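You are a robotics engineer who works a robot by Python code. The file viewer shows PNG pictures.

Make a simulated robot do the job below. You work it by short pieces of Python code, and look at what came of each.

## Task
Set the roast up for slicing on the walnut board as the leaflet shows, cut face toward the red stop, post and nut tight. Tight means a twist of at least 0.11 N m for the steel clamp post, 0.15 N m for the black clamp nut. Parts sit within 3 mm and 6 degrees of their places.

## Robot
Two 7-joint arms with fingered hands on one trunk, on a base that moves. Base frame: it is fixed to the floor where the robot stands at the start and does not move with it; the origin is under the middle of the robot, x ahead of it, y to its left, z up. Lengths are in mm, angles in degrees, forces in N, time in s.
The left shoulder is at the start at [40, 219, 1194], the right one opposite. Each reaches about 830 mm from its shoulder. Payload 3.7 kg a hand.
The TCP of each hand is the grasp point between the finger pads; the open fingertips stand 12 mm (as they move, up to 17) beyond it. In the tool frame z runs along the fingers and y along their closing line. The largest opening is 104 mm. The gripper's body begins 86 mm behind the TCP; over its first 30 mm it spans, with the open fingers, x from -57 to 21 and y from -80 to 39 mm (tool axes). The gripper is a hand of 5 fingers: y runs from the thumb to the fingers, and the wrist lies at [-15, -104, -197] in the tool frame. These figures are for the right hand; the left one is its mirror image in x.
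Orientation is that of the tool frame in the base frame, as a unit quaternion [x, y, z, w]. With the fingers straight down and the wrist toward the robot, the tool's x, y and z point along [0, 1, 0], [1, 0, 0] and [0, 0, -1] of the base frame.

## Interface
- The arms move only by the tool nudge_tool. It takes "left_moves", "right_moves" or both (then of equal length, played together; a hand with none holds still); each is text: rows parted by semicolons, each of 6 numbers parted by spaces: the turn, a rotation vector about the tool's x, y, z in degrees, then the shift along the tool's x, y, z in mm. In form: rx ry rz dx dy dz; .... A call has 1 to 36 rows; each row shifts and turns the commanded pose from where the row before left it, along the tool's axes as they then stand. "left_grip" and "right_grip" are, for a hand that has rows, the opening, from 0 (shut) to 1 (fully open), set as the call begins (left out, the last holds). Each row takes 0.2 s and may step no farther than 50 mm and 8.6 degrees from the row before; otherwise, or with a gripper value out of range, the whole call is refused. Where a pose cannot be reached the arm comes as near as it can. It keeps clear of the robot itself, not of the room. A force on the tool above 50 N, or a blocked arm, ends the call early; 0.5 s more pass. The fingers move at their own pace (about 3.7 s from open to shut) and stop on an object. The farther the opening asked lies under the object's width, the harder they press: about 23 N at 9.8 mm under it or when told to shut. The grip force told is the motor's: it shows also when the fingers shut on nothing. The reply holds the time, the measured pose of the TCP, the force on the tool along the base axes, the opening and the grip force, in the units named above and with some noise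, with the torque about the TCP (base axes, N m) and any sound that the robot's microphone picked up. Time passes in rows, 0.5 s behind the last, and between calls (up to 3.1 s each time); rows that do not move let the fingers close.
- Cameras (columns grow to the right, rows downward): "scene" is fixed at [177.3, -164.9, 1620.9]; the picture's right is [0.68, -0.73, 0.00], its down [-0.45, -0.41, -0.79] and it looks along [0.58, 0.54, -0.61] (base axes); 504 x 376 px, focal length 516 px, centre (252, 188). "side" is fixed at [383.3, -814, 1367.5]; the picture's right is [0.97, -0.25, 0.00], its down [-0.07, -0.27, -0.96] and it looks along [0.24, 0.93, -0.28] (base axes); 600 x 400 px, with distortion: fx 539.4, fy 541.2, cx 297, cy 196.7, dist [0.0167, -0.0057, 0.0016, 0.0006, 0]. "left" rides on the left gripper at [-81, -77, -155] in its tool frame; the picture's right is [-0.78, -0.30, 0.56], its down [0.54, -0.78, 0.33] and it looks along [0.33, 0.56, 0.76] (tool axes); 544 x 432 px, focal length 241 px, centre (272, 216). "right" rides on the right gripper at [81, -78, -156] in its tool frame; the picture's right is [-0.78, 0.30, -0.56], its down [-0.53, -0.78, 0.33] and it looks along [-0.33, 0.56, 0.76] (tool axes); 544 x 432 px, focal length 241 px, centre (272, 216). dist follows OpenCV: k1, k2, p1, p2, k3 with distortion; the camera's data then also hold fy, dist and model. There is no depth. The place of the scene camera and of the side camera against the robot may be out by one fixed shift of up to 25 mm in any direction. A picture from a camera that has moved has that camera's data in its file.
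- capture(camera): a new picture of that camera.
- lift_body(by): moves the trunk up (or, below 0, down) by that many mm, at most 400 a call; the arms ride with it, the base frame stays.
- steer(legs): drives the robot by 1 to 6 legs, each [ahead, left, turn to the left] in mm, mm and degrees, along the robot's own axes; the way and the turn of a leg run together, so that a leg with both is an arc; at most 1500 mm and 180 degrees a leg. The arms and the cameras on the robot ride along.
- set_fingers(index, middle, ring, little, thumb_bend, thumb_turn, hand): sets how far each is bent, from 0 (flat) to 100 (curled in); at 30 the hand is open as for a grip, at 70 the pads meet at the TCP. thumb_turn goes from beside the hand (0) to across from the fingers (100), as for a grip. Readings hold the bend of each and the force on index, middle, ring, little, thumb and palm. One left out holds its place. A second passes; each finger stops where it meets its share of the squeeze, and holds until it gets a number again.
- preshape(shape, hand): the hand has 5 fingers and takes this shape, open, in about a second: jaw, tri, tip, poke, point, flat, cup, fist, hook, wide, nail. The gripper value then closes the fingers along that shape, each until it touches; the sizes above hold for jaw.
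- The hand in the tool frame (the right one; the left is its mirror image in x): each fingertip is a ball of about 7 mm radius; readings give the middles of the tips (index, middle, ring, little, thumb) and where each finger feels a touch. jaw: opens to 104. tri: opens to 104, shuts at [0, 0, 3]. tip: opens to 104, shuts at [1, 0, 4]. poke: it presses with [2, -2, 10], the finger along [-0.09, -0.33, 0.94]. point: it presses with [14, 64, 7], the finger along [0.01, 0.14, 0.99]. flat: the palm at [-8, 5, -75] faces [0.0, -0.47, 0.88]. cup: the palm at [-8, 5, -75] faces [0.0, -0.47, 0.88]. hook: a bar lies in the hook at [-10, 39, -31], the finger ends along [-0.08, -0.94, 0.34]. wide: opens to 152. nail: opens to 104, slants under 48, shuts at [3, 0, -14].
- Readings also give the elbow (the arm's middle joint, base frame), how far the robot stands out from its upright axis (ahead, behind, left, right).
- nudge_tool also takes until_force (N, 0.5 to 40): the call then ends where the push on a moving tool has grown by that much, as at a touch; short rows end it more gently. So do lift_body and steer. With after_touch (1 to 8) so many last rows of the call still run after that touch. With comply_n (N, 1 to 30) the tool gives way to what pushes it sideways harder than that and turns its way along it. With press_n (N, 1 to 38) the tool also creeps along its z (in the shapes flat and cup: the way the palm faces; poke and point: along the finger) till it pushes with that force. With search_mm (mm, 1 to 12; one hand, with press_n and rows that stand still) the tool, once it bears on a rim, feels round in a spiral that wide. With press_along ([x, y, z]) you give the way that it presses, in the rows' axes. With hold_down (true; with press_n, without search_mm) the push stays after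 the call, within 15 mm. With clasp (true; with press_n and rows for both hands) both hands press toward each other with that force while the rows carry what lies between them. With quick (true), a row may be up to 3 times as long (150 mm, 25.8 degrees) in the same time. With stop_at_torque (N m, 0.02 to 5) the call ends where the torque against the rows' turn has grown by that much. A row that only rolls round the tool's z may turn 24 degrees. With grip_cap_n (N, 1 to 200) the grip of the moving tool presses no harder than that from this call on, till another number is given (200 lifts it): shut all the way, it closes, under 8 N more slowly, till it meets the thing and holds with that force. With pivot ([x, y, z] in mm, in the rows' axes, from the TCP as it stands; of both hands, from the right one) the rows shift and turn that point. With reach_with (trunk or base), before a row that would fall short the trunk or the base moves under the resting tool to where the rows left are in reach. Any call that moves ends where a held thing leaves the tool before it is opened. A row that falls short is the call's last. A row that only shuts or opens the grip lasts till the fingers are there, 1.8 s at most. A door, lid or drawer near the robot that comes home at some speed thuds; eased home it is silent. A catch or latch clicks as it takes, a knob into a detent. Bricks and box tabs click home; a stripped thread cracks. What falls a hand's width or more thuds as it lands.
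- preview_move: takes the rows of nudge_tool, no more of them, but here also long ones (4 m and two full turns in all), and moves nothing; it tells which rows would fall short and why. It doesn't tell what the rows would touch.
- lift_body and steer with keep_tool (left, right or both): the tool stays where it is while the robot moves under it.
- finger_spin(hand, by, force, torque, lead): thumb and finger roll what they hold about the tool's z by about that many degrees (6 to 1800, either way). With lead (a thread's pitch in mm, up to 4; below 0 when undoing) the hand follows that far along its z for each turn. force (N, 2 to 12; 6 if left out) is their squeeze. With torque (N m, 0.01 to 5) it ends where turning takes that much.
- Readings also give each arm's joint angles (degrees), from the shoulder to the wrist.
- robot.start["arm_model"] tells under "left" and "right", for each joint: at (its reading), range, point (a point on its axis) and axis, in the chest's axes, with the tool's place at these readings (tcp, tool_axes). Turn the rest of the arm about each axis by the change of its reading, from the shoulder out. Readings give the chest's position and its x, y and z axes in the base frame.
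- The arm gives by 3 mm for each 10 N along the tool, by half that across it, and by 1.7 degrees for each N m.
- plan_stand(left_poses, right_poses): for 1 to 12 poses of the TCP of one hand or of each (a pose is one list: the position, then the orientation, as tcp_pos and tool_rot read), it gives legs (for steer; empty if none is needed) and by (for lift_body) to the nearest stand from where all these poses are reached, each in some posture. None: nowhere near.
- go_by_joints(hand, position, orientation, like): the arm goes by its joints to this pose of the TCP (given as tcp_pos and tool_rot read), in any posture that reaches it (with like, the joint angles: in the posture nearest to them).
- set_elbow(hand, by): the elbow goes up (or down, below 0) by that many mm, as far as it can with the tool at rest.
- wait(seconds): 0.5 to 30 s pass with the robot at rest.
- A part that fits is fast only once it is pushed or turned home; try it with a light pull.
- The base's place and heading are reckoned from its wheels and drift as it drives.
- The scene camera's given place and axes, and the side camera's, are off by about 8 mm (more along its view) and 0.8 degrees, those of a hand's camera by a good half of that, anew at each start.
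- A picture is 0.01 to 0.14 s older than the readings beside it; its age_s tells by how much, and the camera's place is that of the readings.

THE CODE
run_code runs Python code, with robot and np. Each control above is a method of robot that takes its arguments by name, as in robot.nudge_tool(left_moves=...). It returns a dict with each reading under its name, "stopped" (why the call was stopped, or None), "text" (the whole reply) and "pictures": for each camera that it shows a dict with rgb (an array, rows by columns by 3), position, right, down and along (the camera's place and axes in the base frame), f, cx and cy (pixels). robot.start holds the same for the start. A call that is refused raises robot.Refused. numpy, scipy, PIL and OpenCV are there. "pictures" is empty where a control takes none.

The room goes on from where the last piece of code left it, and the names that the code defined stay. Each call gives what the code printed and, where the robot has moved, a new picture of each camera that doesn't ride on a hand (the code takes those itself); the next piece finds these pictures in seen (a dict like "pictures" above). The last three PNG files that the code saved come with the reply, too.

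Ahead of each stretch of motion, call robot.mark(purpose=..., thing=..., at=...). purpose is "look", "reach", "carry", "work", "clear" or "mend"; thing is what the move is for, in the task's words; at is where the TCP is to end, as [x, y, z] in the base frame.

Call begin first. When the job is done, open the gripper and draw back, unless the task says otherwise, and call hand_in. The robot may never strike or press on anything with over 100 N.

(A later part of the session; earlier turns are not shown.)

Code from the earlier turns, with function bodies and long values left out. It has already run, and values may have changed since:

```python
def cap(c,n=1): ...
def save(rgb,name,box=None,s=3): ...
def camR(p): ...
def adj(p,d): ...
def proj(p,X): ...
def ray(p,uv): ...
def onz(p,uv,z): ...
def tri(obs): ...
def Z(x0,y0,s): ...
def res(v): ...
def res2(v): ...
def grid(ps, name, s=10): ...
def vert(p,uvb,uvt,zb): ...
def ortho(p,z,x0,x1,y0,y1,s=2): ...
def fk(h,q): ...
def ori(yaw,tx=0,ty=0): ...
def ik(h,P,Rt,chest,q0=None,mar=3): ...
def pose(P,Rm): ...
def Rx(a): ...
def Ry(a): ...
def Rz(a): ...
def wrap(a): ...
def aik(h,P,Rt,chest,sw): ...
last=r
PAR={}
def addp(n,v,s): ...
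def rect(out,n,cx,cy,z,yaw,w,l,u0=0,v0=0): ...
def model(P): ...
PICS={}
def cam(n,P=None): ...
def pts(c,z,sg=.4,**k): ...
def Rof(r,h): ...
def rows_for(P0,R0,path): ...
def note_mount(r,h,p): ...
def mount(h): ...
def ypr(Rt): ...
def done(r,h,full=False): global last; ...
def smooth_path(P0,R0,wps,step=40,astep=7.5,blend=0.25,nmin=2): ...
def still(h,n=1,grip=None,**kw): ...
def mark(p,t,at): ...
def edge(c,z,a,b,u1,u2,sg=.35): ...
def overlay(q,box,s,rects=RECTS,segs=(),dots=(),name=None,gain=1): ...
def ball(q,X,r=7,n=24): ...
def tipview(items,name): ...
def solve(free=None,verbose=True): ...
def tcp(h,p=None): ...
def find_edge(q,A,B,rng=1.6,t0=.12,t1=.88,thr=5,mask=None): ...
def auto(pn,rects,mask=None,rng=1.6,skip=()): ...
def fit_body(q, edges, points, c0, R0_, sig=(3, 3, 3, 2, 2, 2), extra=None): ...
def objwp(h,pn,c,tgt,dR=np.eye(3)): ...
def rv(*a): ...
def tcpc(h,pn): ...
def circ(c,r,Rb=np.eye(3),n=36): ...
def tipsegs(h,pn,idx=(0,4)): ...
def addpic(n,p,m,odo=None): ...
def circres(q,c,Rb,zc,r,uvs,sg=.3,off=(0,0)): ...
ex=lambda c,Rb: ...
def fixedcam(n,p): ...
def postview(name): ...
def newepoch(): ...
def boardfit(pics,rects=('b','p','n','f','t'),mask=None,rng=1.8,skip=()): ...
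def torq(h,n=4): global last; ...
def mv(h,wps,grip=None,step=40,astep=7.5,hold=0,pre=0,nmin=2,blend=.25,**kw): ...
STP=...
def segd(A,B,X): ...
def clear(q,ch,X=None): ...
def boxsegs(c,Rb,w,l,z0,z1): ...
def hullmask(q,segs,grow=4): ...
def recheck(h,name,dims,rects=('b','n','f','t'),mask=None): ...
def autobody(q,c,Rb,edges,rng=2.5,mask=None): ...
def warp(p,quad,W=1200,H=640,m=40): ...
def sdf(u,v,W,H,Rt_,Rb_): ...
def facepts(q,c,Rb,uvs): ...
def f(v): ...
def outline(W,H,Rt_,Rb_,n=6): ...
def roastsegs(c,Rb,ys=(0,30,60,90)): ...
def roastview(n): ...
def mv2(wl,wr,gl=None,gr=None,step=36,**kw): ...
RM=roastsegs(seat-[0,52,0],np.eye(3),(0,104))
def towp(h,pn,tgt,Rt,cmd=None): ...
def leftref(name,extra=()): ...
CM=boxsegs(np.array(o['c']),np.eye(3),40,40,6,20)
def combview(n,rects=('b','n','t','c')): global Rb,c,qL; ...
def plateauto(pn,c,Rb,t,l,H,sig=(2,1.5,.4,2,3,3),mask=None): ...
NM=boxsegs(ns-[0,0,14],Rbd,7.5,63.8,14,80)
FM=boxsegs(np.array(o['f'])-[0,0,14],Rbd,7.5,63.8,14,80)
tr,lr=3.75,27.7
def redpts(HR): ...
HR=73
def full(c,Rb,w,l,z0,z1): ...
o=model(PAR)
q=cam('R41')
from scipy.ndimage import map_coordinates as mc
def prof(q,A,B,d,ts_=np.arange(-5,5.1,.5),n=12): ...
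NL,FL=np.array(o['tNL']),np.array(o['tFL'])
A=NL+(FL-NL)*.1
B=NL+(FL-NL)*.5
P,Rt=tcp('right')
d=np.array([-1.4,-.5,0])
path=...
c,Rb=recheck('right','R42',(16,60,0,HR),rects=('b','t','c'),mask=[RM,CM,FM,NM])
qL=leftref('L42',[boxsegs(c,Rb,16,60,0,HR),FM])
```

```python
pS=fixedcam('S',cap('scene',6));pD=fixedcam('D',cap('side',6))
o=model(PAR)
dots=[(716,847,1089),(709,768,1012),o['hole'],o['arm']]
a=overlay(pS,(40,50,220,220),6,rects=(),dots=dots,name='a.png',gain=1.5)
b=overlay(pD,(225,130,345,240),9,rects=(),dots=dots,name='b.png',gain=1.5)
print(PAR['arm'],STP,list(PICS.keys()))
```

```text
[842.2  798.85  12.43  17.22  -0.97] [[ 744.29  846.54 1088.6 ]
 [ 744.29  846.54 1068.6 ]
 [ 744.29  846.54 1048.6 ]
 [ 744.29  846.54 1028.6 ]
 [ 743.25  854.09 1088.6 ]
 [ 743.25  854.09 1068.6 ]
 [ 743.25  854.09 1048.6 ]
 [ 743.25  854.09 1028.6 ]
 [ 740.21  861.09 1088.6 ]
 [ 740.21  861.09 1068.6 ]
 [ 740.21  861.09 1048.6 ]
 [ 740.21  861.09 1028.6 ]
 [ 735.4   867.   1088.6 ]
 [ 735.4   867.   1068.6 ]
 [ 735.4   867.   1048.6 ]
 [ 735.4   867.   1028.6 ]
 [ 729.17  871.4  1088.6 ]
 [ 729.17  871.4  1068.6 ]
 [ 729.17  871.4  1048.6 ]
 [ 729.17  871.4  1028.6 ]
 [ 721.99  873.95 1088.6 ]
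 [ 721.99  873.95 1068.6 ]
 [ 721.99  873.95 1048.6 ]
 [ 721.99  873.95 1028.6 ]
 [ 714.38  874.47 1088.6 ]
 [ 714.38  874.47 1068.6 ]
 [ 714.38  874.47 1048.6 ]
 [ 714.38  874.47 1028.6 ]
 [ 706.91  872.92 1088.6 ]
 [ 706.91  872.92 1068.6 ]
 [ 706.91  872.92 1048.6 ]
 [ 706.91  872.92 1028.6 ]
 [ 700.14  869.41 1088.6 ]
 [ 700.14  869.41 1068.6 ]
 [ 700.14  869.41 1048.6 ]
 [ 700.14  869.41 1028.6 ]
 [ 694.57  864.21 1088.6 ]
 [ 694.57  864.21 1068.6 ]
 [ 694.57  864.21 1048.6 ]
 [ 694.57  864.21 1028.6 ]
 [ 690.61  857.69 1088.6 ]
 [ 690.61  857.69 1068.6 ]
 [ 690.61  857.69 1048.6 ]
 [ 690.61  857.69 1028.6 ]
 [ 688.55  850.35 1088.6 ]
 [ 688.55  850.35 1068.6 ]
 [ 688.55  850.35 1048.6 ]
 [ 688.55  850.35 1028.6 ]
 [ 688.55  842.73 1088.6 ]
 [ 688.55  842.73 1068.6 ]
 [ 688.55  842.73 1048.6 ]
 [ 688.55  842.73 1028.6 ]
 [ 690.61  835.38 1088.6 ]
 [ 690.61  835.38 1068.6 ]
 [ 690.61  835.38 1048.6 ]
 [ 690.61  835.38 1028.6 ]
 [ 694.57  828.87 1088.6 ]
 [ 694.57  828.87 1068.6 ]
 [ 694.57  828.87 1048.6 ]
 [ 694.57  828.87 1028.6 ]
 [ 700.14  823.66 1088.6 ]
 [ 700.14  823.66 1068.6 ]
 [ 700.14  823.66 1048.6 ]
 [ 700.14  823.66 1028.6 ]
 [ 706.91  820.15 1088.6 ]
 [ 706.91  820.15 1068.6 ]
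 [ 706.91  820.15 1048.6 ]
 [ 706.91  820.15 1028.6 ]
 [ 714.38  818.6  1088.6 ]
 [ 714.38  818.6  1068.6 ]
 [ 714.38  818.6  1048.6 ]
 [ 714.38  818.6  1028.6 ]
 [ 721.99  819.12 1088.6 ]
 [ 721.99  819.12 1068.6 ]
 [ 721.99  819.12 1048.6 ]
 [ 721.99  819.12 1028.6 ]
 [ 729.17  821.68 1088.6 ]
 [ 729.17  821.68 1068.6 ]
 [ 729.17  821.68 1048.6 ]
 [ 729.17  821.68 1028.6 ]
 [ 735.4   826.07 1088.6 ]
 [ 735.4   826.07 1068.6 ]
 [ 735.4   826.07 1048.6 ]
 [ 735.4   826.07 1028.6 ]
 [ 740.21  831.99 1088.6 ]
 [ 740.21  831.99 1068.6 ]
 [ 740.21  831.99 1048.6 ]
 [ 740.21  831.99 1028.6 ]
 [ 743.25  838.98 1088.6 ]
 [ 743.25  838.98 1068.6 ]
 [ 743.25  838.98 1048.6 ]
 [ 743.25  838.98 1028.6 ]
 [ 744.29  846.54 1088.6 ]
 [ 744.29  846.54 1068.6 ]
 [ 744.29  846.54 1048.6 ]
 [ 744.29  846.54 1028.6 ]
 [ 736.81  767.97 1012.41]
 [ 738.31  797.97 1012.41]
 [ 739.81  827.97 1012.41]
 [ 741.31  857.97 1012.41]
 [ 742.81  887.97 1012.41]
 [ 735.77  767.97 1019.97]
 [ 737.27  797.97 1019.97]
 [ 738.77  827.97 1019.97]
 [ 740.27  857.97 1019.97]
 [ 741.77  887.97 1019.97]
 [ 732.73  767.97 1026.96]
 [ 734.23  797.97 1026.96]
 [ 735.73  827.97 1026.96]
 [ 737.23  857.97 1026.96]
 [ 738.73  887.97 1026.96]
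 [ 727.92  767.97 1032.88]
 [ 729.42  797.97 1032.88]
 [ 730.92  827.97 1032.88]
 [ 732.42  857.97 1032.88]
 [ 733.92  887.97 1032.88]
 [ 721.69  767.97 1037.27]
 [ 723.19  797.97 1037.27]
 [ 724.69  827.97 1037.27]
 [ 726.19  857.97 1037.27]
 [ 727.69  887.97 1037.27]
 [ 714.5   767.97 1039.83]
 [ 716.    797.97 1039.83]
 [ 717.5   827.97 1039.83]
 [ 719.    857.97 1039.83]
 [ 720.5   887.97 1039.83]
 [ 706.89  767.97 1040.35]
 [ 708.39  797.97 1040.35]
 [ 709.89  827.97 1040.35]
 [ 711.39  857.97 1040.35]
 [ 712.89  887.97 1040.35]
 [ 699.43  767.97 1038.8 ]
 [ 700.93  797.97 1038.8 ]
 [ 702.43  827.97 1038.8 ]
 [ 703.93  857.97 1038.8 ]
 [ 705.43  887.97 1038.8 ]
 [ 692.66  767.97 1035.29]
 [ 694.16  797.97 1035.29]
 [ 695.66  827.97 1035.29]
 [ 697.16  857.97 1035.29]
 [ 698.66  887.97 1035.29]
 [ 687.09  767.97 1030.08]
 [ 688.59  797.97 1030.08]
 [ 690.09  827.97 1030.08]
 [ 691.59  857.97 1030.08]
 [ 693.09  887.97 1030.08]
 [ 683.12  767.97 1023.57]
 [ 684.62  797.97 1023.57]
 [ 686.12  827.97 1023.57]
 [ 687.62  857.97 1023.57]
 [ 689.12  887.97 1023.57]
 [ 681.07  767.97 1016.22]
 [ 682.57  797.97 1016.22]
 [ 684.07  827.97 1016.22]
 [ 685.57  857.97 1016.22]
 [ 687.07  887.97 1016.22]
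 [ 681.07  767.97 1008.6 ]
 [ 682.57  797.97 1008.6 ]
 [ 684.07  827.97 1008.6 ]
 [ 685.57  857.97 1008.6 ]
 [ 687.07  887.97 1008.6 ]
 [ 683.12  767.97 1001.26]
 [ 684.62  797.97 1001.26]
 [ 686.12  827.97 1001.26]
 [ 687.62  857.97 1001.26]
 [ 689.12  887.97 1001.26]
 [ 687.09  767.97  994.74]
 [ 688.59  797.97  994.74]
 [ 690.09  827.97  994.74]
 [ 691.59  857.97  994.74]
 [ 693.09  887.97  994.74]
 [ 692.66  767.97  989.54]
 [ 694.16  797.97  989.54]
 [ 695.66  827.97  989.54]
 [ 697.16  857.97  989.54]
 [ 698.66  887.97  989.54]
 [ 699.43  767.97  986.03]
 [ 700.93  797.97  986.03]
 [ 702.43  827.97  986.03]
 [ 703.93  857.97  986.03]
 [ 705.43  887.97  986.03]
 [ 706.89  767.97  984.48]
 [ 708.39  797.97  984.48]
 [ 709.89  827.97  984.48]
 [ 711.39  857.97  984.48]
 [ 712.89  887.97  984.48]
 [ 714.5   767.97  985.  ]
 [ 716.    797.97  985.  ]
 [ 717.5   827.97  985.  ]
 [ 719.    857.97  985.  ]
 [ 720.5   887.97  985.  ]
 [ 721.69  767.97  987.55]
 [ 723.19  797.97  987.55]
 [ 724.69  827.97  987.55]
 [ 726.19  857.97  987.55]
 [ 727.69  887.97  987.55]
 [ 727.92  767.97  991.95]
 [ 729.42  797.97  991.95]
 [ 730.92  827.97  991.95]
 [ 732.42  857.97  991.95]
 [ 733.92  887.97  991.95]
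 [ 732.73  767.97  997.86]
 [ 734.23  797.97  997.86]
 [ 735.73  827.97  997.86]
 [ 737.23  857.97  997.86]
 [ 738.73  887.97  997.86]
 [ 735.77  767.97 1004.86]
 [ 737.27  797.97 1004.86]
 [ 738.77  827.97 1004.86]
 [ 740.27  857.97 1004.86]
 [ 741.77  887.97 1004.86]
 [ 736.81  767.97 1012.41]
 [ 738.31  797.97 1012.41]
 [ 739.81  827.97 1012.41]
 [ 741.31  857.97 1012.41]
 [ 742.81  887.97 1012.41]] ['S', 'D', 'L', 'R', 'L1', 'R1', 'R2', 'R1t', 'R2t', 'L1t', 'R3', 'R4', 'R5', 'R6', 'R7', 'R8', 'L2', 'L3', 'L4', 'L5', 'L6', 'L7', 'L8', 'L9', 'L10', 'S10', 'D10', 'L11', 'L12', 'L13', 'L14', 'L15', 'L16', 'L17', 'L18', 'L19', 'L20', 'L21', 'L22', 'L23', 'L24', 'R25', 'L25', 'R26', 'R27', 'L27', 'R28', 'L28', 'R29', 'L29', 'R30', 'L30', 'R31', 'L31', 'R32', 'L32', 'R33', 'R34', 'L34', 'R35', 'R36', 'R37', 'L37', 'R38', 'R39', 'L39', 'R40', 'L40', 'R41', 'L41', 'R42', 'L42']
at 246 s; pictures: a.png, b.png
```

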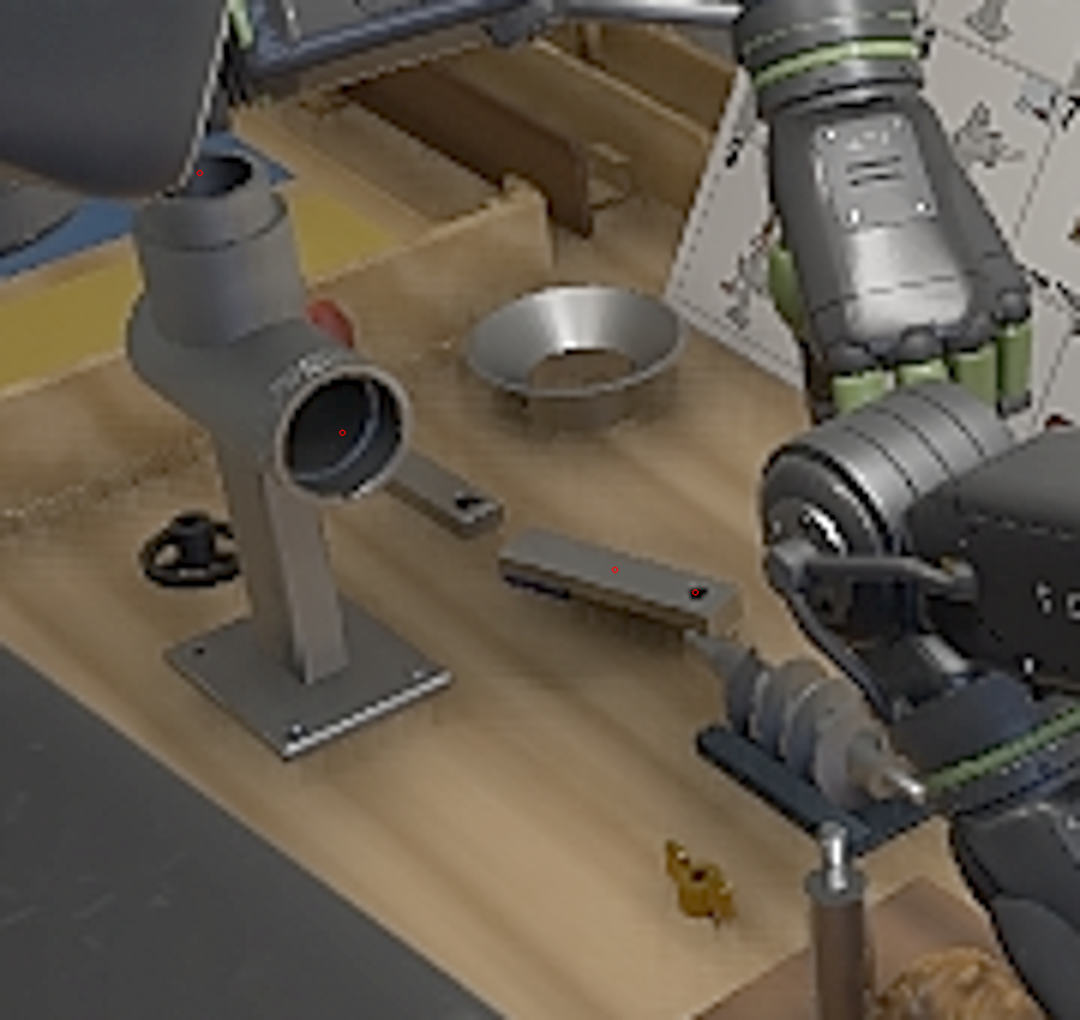

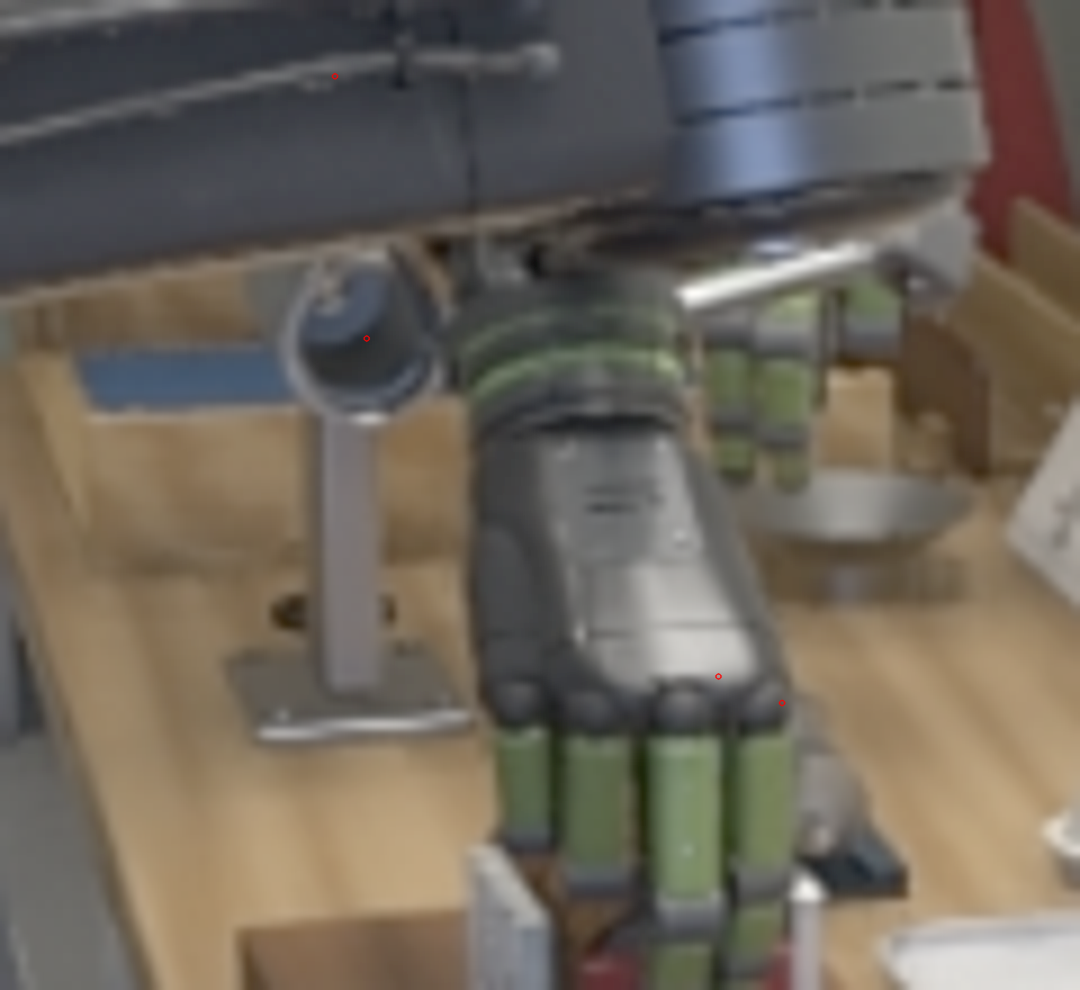

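```python
ch=np.array(last['chest position']);ac=np.array(o['arm']);ah=np.array(o['hole']);u=(ah-ac);u[2]=0;u/=np.linalg.norm(u);print(ac,ah,u)
for dz in (0,40):
  for s in (0,20,30):
    for ty in (0,10,15):
      for sw in (90,120):
        P=ac+u*s;P[2]=874
        sol=aik('left',P,ori(17.2,0,ty),ch+[0,0,dz],sw)
        if sol:
            q,m=max(sol,key=lambda x:x[1]);cl,el=clear(q,ch+[0,0,dz]);print(dz,s,ty,sw,q.round(0),cl.round(0),el.round(0))
print('A')
for bx,by,hd in [(325,332,-20),(325,400,-15),(325,450,-10),(325,500,-5),(325,540,0),(305,400,-20),(305,450,-15),(290,400,-25)]:
  for s in (0,15):
    for dz in (0,-40):
      Rw=Rz(np.radians(hd));chw=np.array([bx+2.5,by,1192+dz])
      P=ac+u*s;P[2]=874
      sol=aik('left',Rw.T@(P-chw),Rw.T@ori(17.2-180),np.zeros(3),90)
      if sol:
        q,m=max(sol,key=lambda x:x[1]);cl,el=clear(q,np.zeros(3),(STP-chw)@Rw);print(bx,by,hd,s,dz,q.round(0),cl.round(0),(Rw@el+chw).round(0))
```

```text
[842.2  798.85 872.4 ] [854.41 759.44 872.8 ] [ 0.3  -0.96  0.  ]
0 0 0 90 [ 57.  69. -68.  86.  55. -50.  43.] [236. 141.  29.  31.] [ 456.  839. 1129.]
0 0 0 120 [ 106.   65. -137.   86.   63.  -32.   60.] [239. 145.  28.  31.] [ 490.  829. 1222.]
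0 0 10 90 [ 61.  66. -73.  87.  45. -58.  47.] [220. 127.  38.  39.] [ 473.  831. 1129.]
0 0 10 120 [ 105.   61. -136.   87.   54.  -42.   65.] [227. 136.  46.  39.] [ 507.  819. 1223.]
0 0 15 90 [ 62.  65. -75.  88.  41. -62.  48.] [211. 121.  41.  47.] [ 482.  827. 1127.]
0 0 15 120 [ 104.   59. -135.   88.   51.  -47.   66.] [220. 131.  53.  47.] [ 517.  814. 1222.]
0 20 0 90 [ 59.  68. -71.  87.  53. -51.  47.] [227. 133.  37.  36.] [ 465.  835. 1129.]
0 20 0 120 [ 106.   63. -136.   87.   61.  -33.   64.] [232. 139.  42.  36.] [ 500.  824. 1223.]
0 20 10 90 [ 63.  64. -76.  88.  44. -60.  50.] [210. 120.  44.  51.] [ 483.  826. 1128.]
0 20 10 120 [ 104.   59. -135.   88.   53.  -43.   68.] [220. 132.  57.  51.] [ 518.  813. 1224.]
0 20 15 90 [ 64.  63. -77.  89.  40. -64.  51.] [201. 114.  48.  61.] [ 493.  821. 1127.]
0 20 15 120 [ 103.   57. -134.   89.   51.  -48.   69.] [213. 128.  65.  61.] [ 527.  806. 1223.]
0 30 0 90 [ 60.  67. -73.  87.  52. -52.  49.] [222. 129.  38.  39.] [ 470.  833. 1129.]
0 30 0 120 [ 105.   62. -136.   87.   60.  -34.   66.] [229. 137.  45.  39.] [ 505.  821. 1223.]
0 30 10 90 [ 64.  63. -77.  89.  43. -60.  51.] [205. 117.  47.  58.] [ 489.  824. 1128.]
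0 30 10 120 [ 104.   58. -134.   89.   53.  -44.   69.] [217. 131.  63.  59.] [ 523.  809. 1224.]
0 30 15 90 [ 65.  62. -79.  89.  40. -65.  52.] [196. 112.  53.  69.] [ 498.  818. 1127.]
0 30 15 120 [ 103.   56. -133.   89.   51.  -49.   70.] [210. 128.  72.  69.] [ 533.  802. 1223.]
40 0 0 90 [ 50.  66. -65.  82.  51. -46.  44.] [237. 142.  29.  31.] [ 459.  832. 1148.]
40 0 0 120 [  95.   64. -130.   82.   58.  -29.   63.] [240. 146.  29.  31.] [ 498.  826. 1235.]
40 0 10 90 [ 54.  64. -70.  84.  41. -54.  48.] [222. 129.  40.  39.] [ 475.  825. 1147.]
40 0 10 120 [  95.   60. -130.   84.   49.  -40.   68.] [229. 138.  47.  39.] [ 515.  816. 1236.]
40 0 15 90 [ 56.  62. -72.  84.  37. -59.  50.] [214. 124.  44.  47.] [ 484.  820. 1146.]
40 0 15 120 [  94.   58. -129.   84.   46.  -45.   69.] [223. 134.  54.  47.] [ 524.  810. 1235.]
40 20 0 90 [ 52.  65. -68.  83.  49. -47.  48.] [228. 134.  39.  36.] [ 468.  828. 1148.]
40 20 0 120 [  95.   62. -130.   83.   55.  -31.   68.] [234. 141.  42.  36.] [ 508.  820. 1236.]
40 20 10 90 [ 57.  62. -73.  85.  40. -56.  51.] [213. 123.  47.  51.] [ 485.  819. 1147.]
40 20 10 120 [  95.   58. -130.   85.   48.  -41.   71.] [223. 135.  58.  51.] [ 525.  809. 1237.]
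40 20 15 90 [ 58.  60. -75.  85.  36. -60.  52.] [204. 118.  52.  61.] [ 495.  814. 1146.]
40 20 15 120 [  94.   56. -129.   85.   46.  -47.   72.] [217. 132.  67.  61.] [ 535.  802. 1236.]
40 30 0 90 [ 54.  64. -69.  84.  48. -48.  50.] [224. 131.  40.  39.] [ 473.  826. 1148.]
40 30 0 120 [  95.   61. -130.   84.   54.  -32.   70.] [231. 139.  45.  39.] [ 513.  817. 1236.]
40 30 10 90 [ 58.  61. -74.  85.  39. -57.  53.] [208. 120.  51.  58.] [ 491.  817. 1147.]
40 30 10 120 [  95.   57. -129.   85.   48.  -42.   72.] [220. 134.  64.  59.] [ 531.  805. 1237.]
40 30 15 90 [ 59.  59. -76.  85.  36. -61.  53.] [200. 115.  57.  69.] [ 500.  811. 1146.]
40 30 15 120 [  94.   55. -129.   85.   46.  -47.   73.] [214. 131.  73.  69.] [ 540.  798. 1236.]
A
325 400 -15 0 0 [  69.   57.  -76.   44.   97. -114. -160.] [ 61.  26.  27. 136.] [ 659.  801. 1130.]
325 400 -15 15 0 [  70.   56.  -77.   45.   98. -114. -158.] [ 62.  30.  33. 142.] [ 663.  796. 1130.]
325 450 -10 0 0 [ 73.  47. -82.  45. -79. 112.  27.] [ 51.  23.  24. 136.] [ 659.  835. 1130.]
325 450 -10 15 0 [  74.   46.  -83.   45.  102. -112. -152.] [ 50.  25.  27. 142.] [ 664.  827. 1130.]
325 450 -10 15 -40 [ 79.  48. -85.  49. -75. 115.  31.] [ 35.  11.  16. 142.] [ 662.  837. 1111.]
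325 500 -5 0 0 [  76.   35.  -86.   42.  104. -111. -149.] [ 50.  24.  25. 136.] [ 661.  856. 1130.]
325 500 -5 0 -40 [  80.   37.  -87.   46.  106. -114. -146.] [ 39.  11.  17. 136.] [ 660.  867. 1111.]
325 500 -5 15 0 [ 76.  33. -87.  41. -76. 111.  32.] [ 47.  25.  27. 142.] [ 666.  846. 1130.]
325 500 -5 15 -40 [ 81.  35. -88.  45. -73. 114.  35.] [ 33.  11.  19. 142.] [ 665.  857. 1111.]
325 540 0 0 0 [  78.   22.  -89.   34.  105. -111. -149.] [ 50.  24.  25. 136.] [ 661.  856. 1130.]
325 540 0 0 -40 [ 82.  24. -89.  39. -73. 114.  35.] [ 39.  12.  18. 136.] [ 660.  869. 1111.]
325 540 0 15 0 [ 78.  19. -89.  31. -75. 111.  31.] [ 47.  25.  27. 142.] [ 666.  842. 1130.]
325 540 0 15 -40 [ 82.  22. -89.  37. -72. 114.  35.] [ 33.  11.  19. 142.] [ 665.  856. 1111.]
305 400 -20 0 0 [ 66.  61. -73.  40. -84. 114.  17.] [ 68.  30.  31. 136.] [ 660.  787. 1130.]
305 400 -20 15 0 [ 67.  60. -74.  41. -83. 114.  19.] [ 69.  36.  38. 142.] [ 663.  783. 1130.]
305 450 -15 0 0 [ 72.  51. -80.  43. -80. 113.  25.] [ 53.  23.  24. 136.] [ 659.  825. 1130.]
305 450 -15 15 0 [  72.   50.  -81.   43.  101. -112. -154.] [ 53.  26.  28. 142.] [ 663.  817. 1130.]
290 400 -25 0 0 [  62.   65.  -68.   38.   95. -115. -165.] [ 74.  35.  36. 136.] [ 661.  777. 1130.]
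290 400 -25 15 0 [  63.   64.  -69.   39.   96. -114. -163.] [ 75.  41.  43. 142.] [ 664.  773. 1130.]
at 246 s; pictures: none, as the robot has not moved
```

```python
S_=32;TY=12
G=ac+u*S_;G[2]=873.5;Rg=ori(17.2,0,TY)
wl=[(np.array([835,680,1005.]),ori(-5,0,10)),(G+[2,-8,55],Rg),(G,Rg)]
Pl,Rl=tcp('left');pl=smooth_path(Pl,Rl,wl,36,blend=.2)
for P,Rt in pl:
    sol=aik('left',P,Rt,ch,88);q,m=min(sol,key=lambda x:x[0][5]);print(P.round(0),ypr(Rt).round(0),q.round(0),clear(q,ch)[0].round(0),np.linalg.norm(STP-(P+Rt@[-81,-77,-155]),axis=1).min().round(0))
r=robot.preview_move(left_moves=rows_for(Pl,Rl,pl));print(r['text'])
Pf=np.array(o['stud']);Pf=np.array([Pf[0],Pf[1]-41.3+S_,966]);
for sw in (80,95,110):print(aik('left',Pf,ori(-180,0,TY),ch,sw),aik('left',Pf+[0,0,30],ori(-180,0,TY),ch,sw))
for ty in (0,15,30):print(aik('right',[700,290,1020],ori(0,0,ty),ch,100),aik('right',[697,400,966],ori(0,0,ty),ch,100))
```

```text
[ 800.  574. 1023.] [-111.    0.    0.] [ 92.  47. -88.  71. 127. -91. -86.] [177. 146. 146. 215.] 170.0
[ 802.  581. 1022.] [-105.    1.    1.] [ 92.  49. -88.  73. 126. -87. -81.] [180. 144. 144. 208.] 168.0
[ 804.  588. 1021.] [-98.   1.   1.] [ 92.  52. -88.  76. 125. -82. -75.] [185. 143. 142. 199.] 167.0
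[ 807.  595. 1020.] [-90.   2.   2.] [ 92.  55. -88.  80. 122. -78. -69.] [191. 144. 141. 191.] 167.0
[ 809.  603. 1019.] [-83.   2.   3.] [ 92.  58. -88.  83. 120. -74. -62.] [198. 146. 140. 184.] 168.0
[ 812.  610. 1017.] [-76.   2.   3.] [ 92.  60. -88.  86. 116. -69. -55.] [206. 149. 140. 177.] 171.0
[ 814.  617. 1016.] [-68.   2.   4.] [ 92.  62. -88.  89. 112. -66. -47.] [213. 153. 140. 171.] 175.0
[ 816.  625. 1015.] [-61.   2.   5.] [ 92.  64. -88.  92. 107. -63. -38.] [219. 157. 141. 165.] 179.0
[ 819.  632. 1013.] [-54.   2.   6.] [ 91.  66. -88.  94. 102. -60. -29.] [225. 161. 142. 160.] 183.0
[ 821.  639. 1012.] [-46.   2.   6.] [ 91.  67. -88.  97.  96. -58. -20.] [230. 164. 144. 155.] 189.0
[ 824.  647. 1011.] [-39.   2.   7.] [ 91.  68. -87.  99.  89. -58.  -9.] [233. 167. 145. 151.] 194.0
[ 826.  654. 1010.] [-32.   2.   8.] [ 90.  68. -87. 101.  82. -58.   1.] [235. 169. 147. 147.] 199.0
[ 829.  661. 1008.] [-24.   1.   9.] [ 89.  68. -87. 103.  76. -59.  11.] [235. 169. 148. 143.] 204.0
[ 831.  669. 1007.] [-17.   1.   9.] [ 89.  68. -86. 104.  69. -61.  21.] [233. 168. 150. 140.] 209.0
[ 834.  678. 1004.] [-9.  0. 10.] [ 88.  68. -86. 104.  64. -64.  30.] [230. 165. 148. 135.] 212.0
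[838. 693. 991.] [-2.  0. 10.] [ 85.  67. -84. 103.  59. -66.  37.] [225. 158. 139. 124.] 205.0
[843. 716. 970.] [ 5.  0. 11.] [ 80.  66. -82. 100.  54. -68.  42.] [218. 145. 122. 109.] 189.0
[849. 742. 946.] [12.  0. 12.] [ 75.  65. -80.  96.  49. -68.  46.] [210. 132. 102.  95.] 173.0
[853. 761. 919.] [17. -0. 12.] [ 70.  64. -78.  92.  45. -68.  50.] [203. 120.  84.  83.] 160.0
[852. 766. 889.] [17. -0. 12.] [ 65.  63. -75.  90.  42. -65.  50.] [201. 115.  62.  70.] 152.0
[852. 768. 874.] [17. -0. 12.] [ 62.  62. -74.  89.  41. -63.  51.] [201. 115.  49.  64.] 149.0
every row is in reach
left fingertips at the last pose, as now bent (base frame): [[894.0, 772.0, 868.0], [889.0, 789.0, 872.0], [841.0, 778.0, 933.0], [837.0, 787.0, 942.0], [811.0, 755.0, 871.0]]
[(array([  78.  ,   36.08,  -78.17,   89.56,  117.35, -107.49, -124.56]), np.float64(7.512164217596592)), (array([ 78.  ,  36.08, -78.17,  89.56, -62.65, 107.49,  55.44]), np.float64(7.512164217596592))] [(array([  81.39,   36.15,  -77.68,   89.87,  120.67, -109.28, -122.53]), np.float64(5.716048652024682)), (array([ 81.39,  36.15, -77.68,  89.87, -59.33, 109.28,  57.47]), np.float64(5.7160486520247105))]
[(array([  90.59,   36.53,  -96.7 ,   89.56,  126.31,  -98.19, -130.47]), np.float64(16.810030484808095)), (array([ 90.59,  36.53, -96.7 ,  89.56, -53.69,  98.19,  49.53]), np.float64(16.810030484808067))] [(array([  94.03,   36.69,  -96.24,   89.87,  129.26, -100.29, -129.02]), np.float64(14.71057635573591)), (array([ 94.03,  36.69, -96.24,  89.87, -50.74, 100.29,  50.98]), np.float64(14.710576355735896))]
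[(array([ 102.55,   33.78, -114.67,   89.56,  136.09,  -89.95, -137.68]), np.float64(25.047744194664432)), (array([ 102.55,   33.78, -114.67,   89.56,  -43.91,   89.95,   42.32]), np.float64(25.04774419466446))] [(array([ 106.08,   34.  , -114.26,   89.87,  138.67,  -92.39, -136.68]), np.float64(22.61385230242125)), (array([ 106.08,   34.  , -114.26,   89.87,  -41.33,   92.39,   43.32]), np.float64(22.613852302421265))]
[(array([102.19,  26.69, -96.67, 128.36,  61.66, -90.08, 102.95]), np.float64(15.644519317093739)), (array([ 102.19,   26.69,  -96.67,  128.36, -118.34,   90.08,  -77.05]), np.float64(15.644519317093739))] [(array([  95.14,    4.56, -100.2 ,  112.55,   56.01,  -91.3 ,  110.48]), np.float64(23.69694989522118)), (array([  95.14,    4.56, -100.2 ,  112.55, -123.99,   91.3 ,  -69.52]), np.float64(23.696949895221167))]
[(array([ 102.7 ,   37.25, -100.09,  133.69,   55.93,  -74.47,  108.81]), np.float64(10.308222932431931)), (array([ 102.7 ,   37.25, -100.09,  133.69, -124.07,   74.47,  -71.19]), np.float64(10.308222932431931))] [(array([  94.56,   13.65, -102.44,  120.49,   47.75,  -79.12,  119.92]), np.float64(23.50895778025614)), (array([  94.56,   13.65, -102.44,  120.49, -132.25,   79.12,  -60.08]), np.float64(23.50895778025614))]
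[(array([ 101.68,   47.19, -105.18,  136.98,   46.39,  -57.93,  115.9 ]), np.float64(7.0159595825649035)), (array([ 101.68,   47.19, -105.18,  136.98, -133.61,   57.93,  -64.1 ]), np.float64(7.0159595825649035))] [(array([  92.48,   22.14, -106.24,  125.97,   34.82,  -66.65,  130.73]), np.float64(18.027777733871744)), (array([  92.48,   22.14, -106.24,  125.97, -145.18,   66.65,  -49.27]), np.float64(18.027777733871744))]
at 246 s; pictures: scene, side
```

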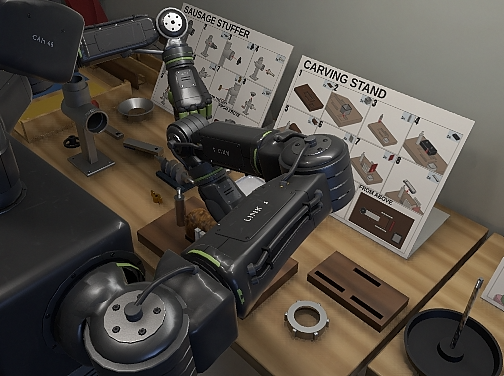

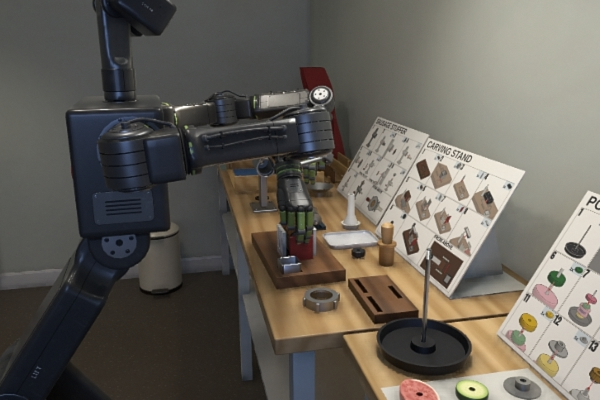

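```python
PR=np.array([690,305,992.]);RR=ori(0,0,15)
mark('clear','red stop',PR)
P,Rt=tcp('right')
path=[(P+[0,-.7,.3],Rt),(P+[0,-1.5,.6],Rt),(P+[0,-1.5,1.5],Rt)]+smooth_path(P+[0,-1.5,1.5],Rt,[(P+[0,-2,42],Rt),(PR,RR)],20,7.5,.2,2)
print(robot.preview_move(right_moves=rows_for(P,Rt,path))['text'])
r=done(robot.nudge_tool(right_moves=rows_for(P,Rt,path),right_grip=14/104),'right')
mark('reach','clamp arm',G)
mv('left',wl[:2],grip=42,step=36,blend=.2)
qa=np.array(last['left_joint angles']);print(clear(qa,np.array(last['chest position'])))
addpic('L43',cap('left',6),'mL');o=model(PAR)
Ra=Rz(np.radians(17.22))
a=overlay(cam('L43'),(0,0,544,432),2.2,rects=(),segs=boxsegs(ac,Ra,25.7,109.3,-8,0),dots=[o['hole'],(716,847,1089),(709,768,1012)],name='a.png',gain=1.3)
pS=fixedcam('S',cap('scene',6));pD=fixedcam('D',cap('side',6))
a=overlay(pS,(20,0,220,220),5,rects=(),dots=dots,name='b.png',gain=1.5)
b=overlay(pD,(215,100,345,240),8,rects=(),dots=dots,name='c.png',gain=1.5)
```

```text
every row is in reach
right fingertips at the last pose, as now bent (base frame): [[697.0, 314.0, 991.0], [697.0, 296.0, 987.0], [686.0, 264.0, 1049.0], [684.0, 251.0, 1052.0], [679.0, 305.0, 991.0]]
t 250.5 stopped: None | tcp [689.14 304.24 992.68] yaw,tx,ty [ 0.29 -0.24 14.8 ]
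   tcp_pos: [689.0, 304.0, 993.3] | contact_force: [1.1, 0.3, 0.4] | torque: [-0.01, 0.01, 0.01] | grip_width: 15.7 | grasp_force: 0.1 | bend: [65.0, 66.0, 95.0, 96.0, 64.0, 100.0] | finger forces: [0.0, 0.0, 0.0, 0.0, 0.1, 0.1] | fingertips: [[8.0, 14.4, 3.9], [-8.7, 13.9, 2.9], [-24.7, -6.6, -55.2], [-36.9, -8.4, -62.0], [0.0, -14.4, 3.3]] | joint angles: [112.4, 29.9, -115.0, 134.9, -128.5, 66.9, -57.9] | elbow: [608.0, -30.6, 1291.9] | right joints allow a turn about the tool's z of: [300.0, -70.0] | chest position: [304.7, 330.5, 1192.4]
t 255.5 stopped: None | tcp [854.   759.39 929.01] yaw,tx,ty [16.84  0.06 11.88]
   tcp_pos: [852.9, 759.4, 928.8] | contact_force: [1.2, -0.4, -0.5] | torque: [0.02, 0.01, 0.02] | grip_width: 42.2 | grasp_force: 0.0 | bend: [54.0, 54.0, 95.0, 96.0, 54.0, 100.0] | finger forces: [0.0, 0.1, 0.0, 0.0, 0.0, 0.0] | fingertips: [[-8.6, 28.1, 3.4], [8.7, 28.1, 4.3], [24.8, -7.4, -55.0], [36.3, -8.4, -62.3], [-0.4, -28.7, 3.5]] | joint angles: [86.8, 64.2, -97.5, 93.1, 50.5, -64.3, 54.2] | elbow: [496.1, 825.6, 1178.5] | left joints allow a turn about the tool's z of: [110.0, -120.0] | chest position: [305.4, 329.8, 1191.6]
(array([211.71, 132.24,  97.32,  89.79]), array([ 499.42,  823.9 , 1181.87]))
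at 256 s; pictures: scene, side, a.png, b.png, c.png
```

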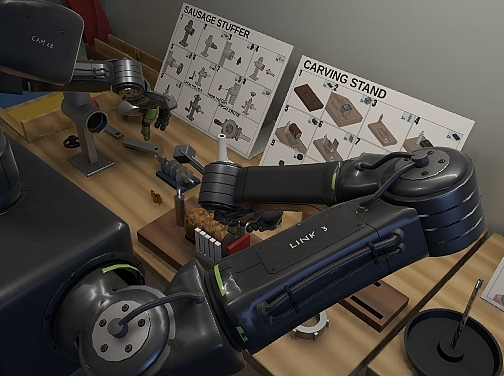

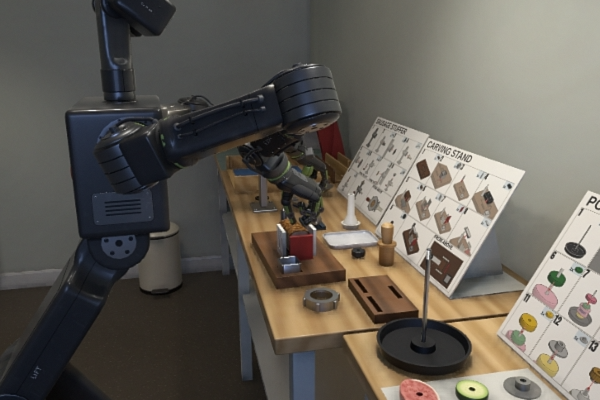

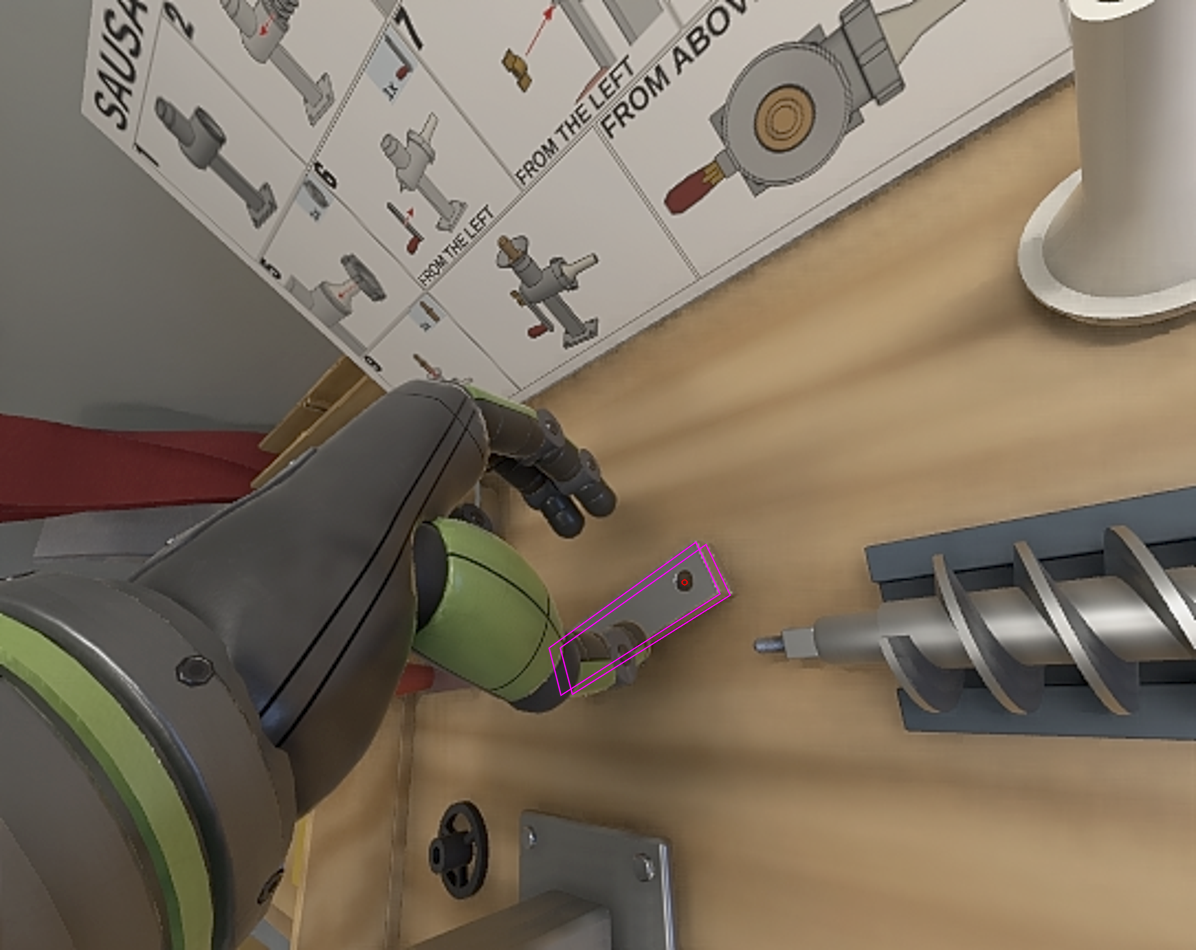

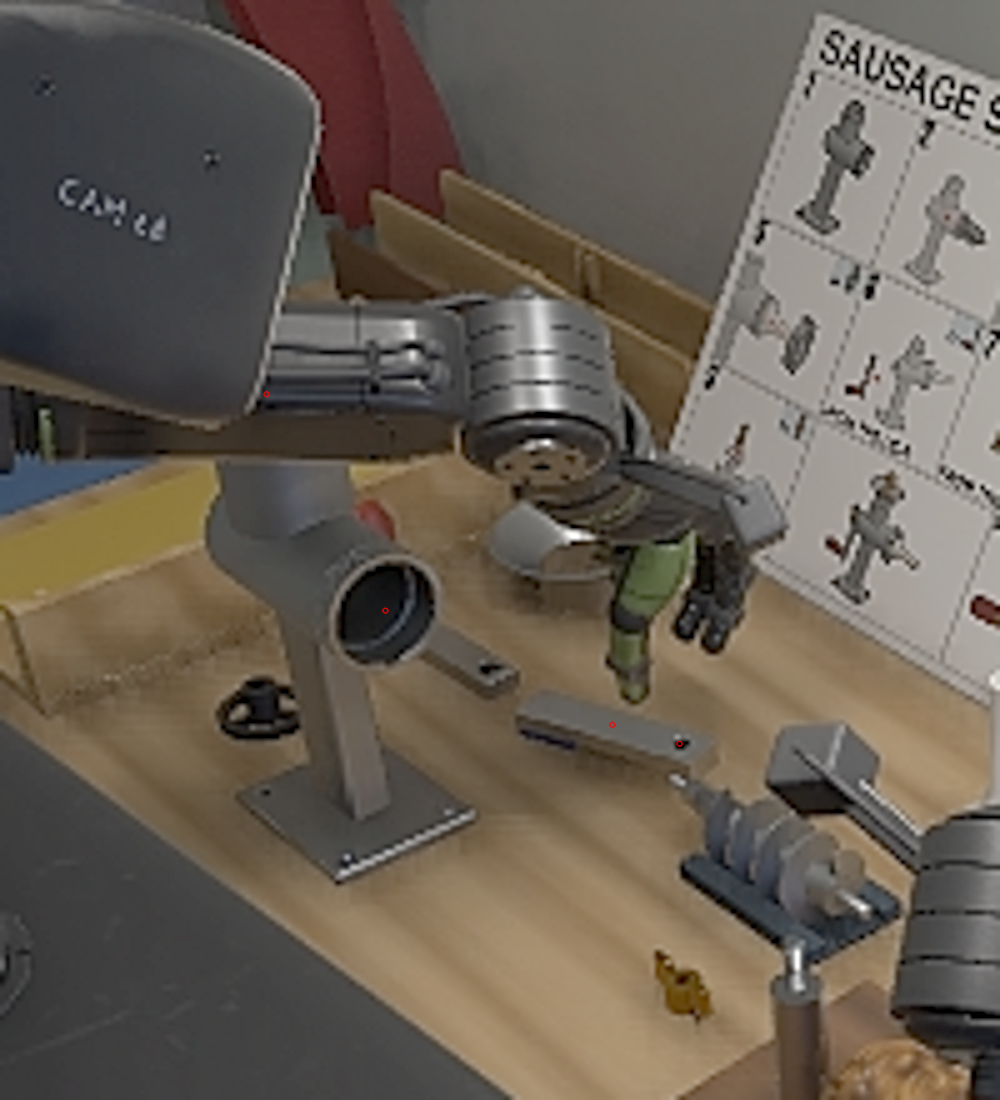

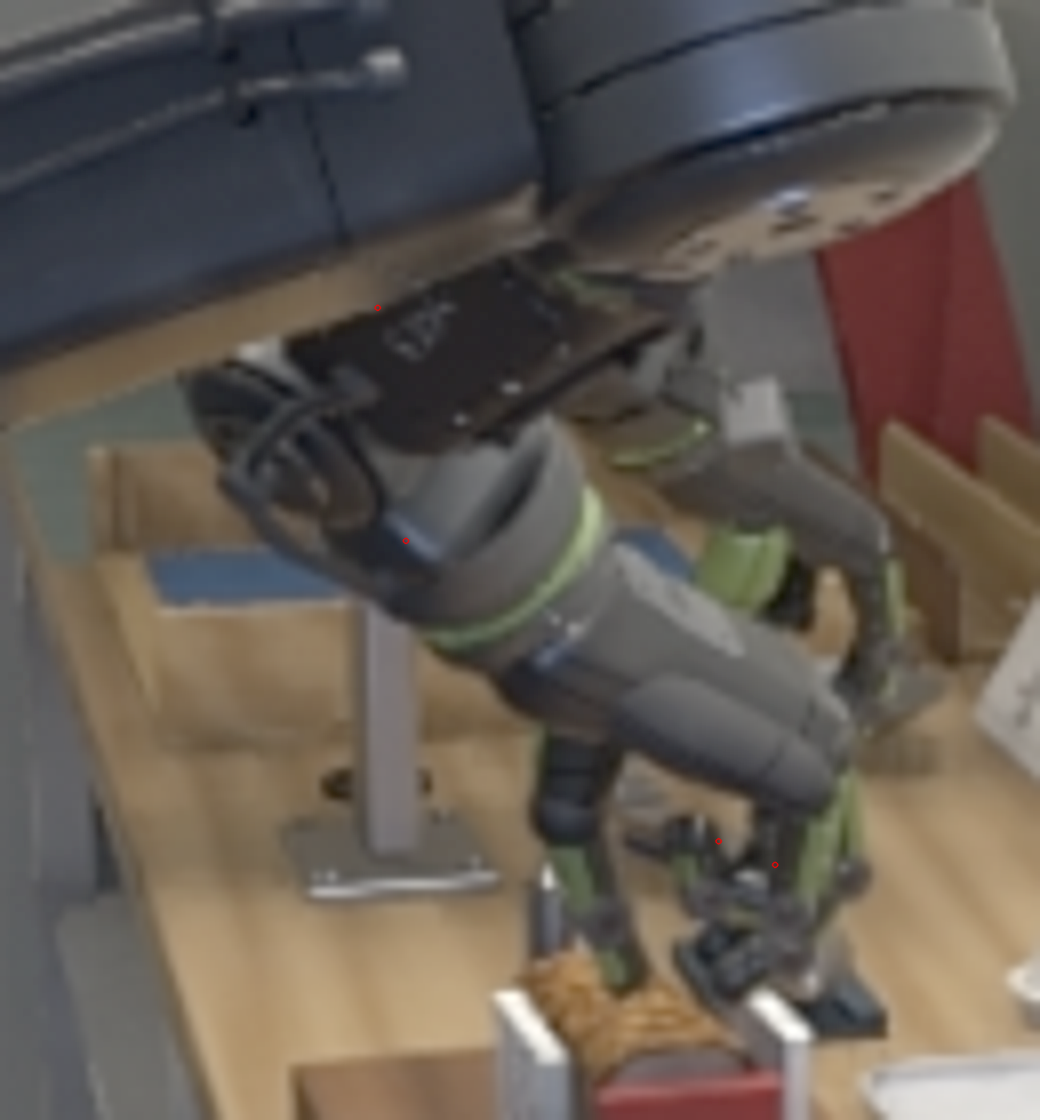

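```python
a=overlay(cam('L43'),(270,235,345,305),14,rects=(),segs=boxsegs(ac,Ra,25.7,109.3,-12.4,0)+circ(ah,4.75),name='a.png',gain=1.)
a=overlay(cam('L43'),(270,235,345,305),14,rects=(),name='b.png',gain=1.)
addpic('R43',cap('right',6),'mR');st=np.array(o['stud'])
a=overlay(cam('R43'),(0,0,544,432),2.2,rects=('b','p'),segs=circ([st[0],st[1],957],10)+circ([st[0],st[1],980.3],4),name='c.png',gain=1.3)
```

```text
at 256 s; pictures: a.png, b.png, c.png
```

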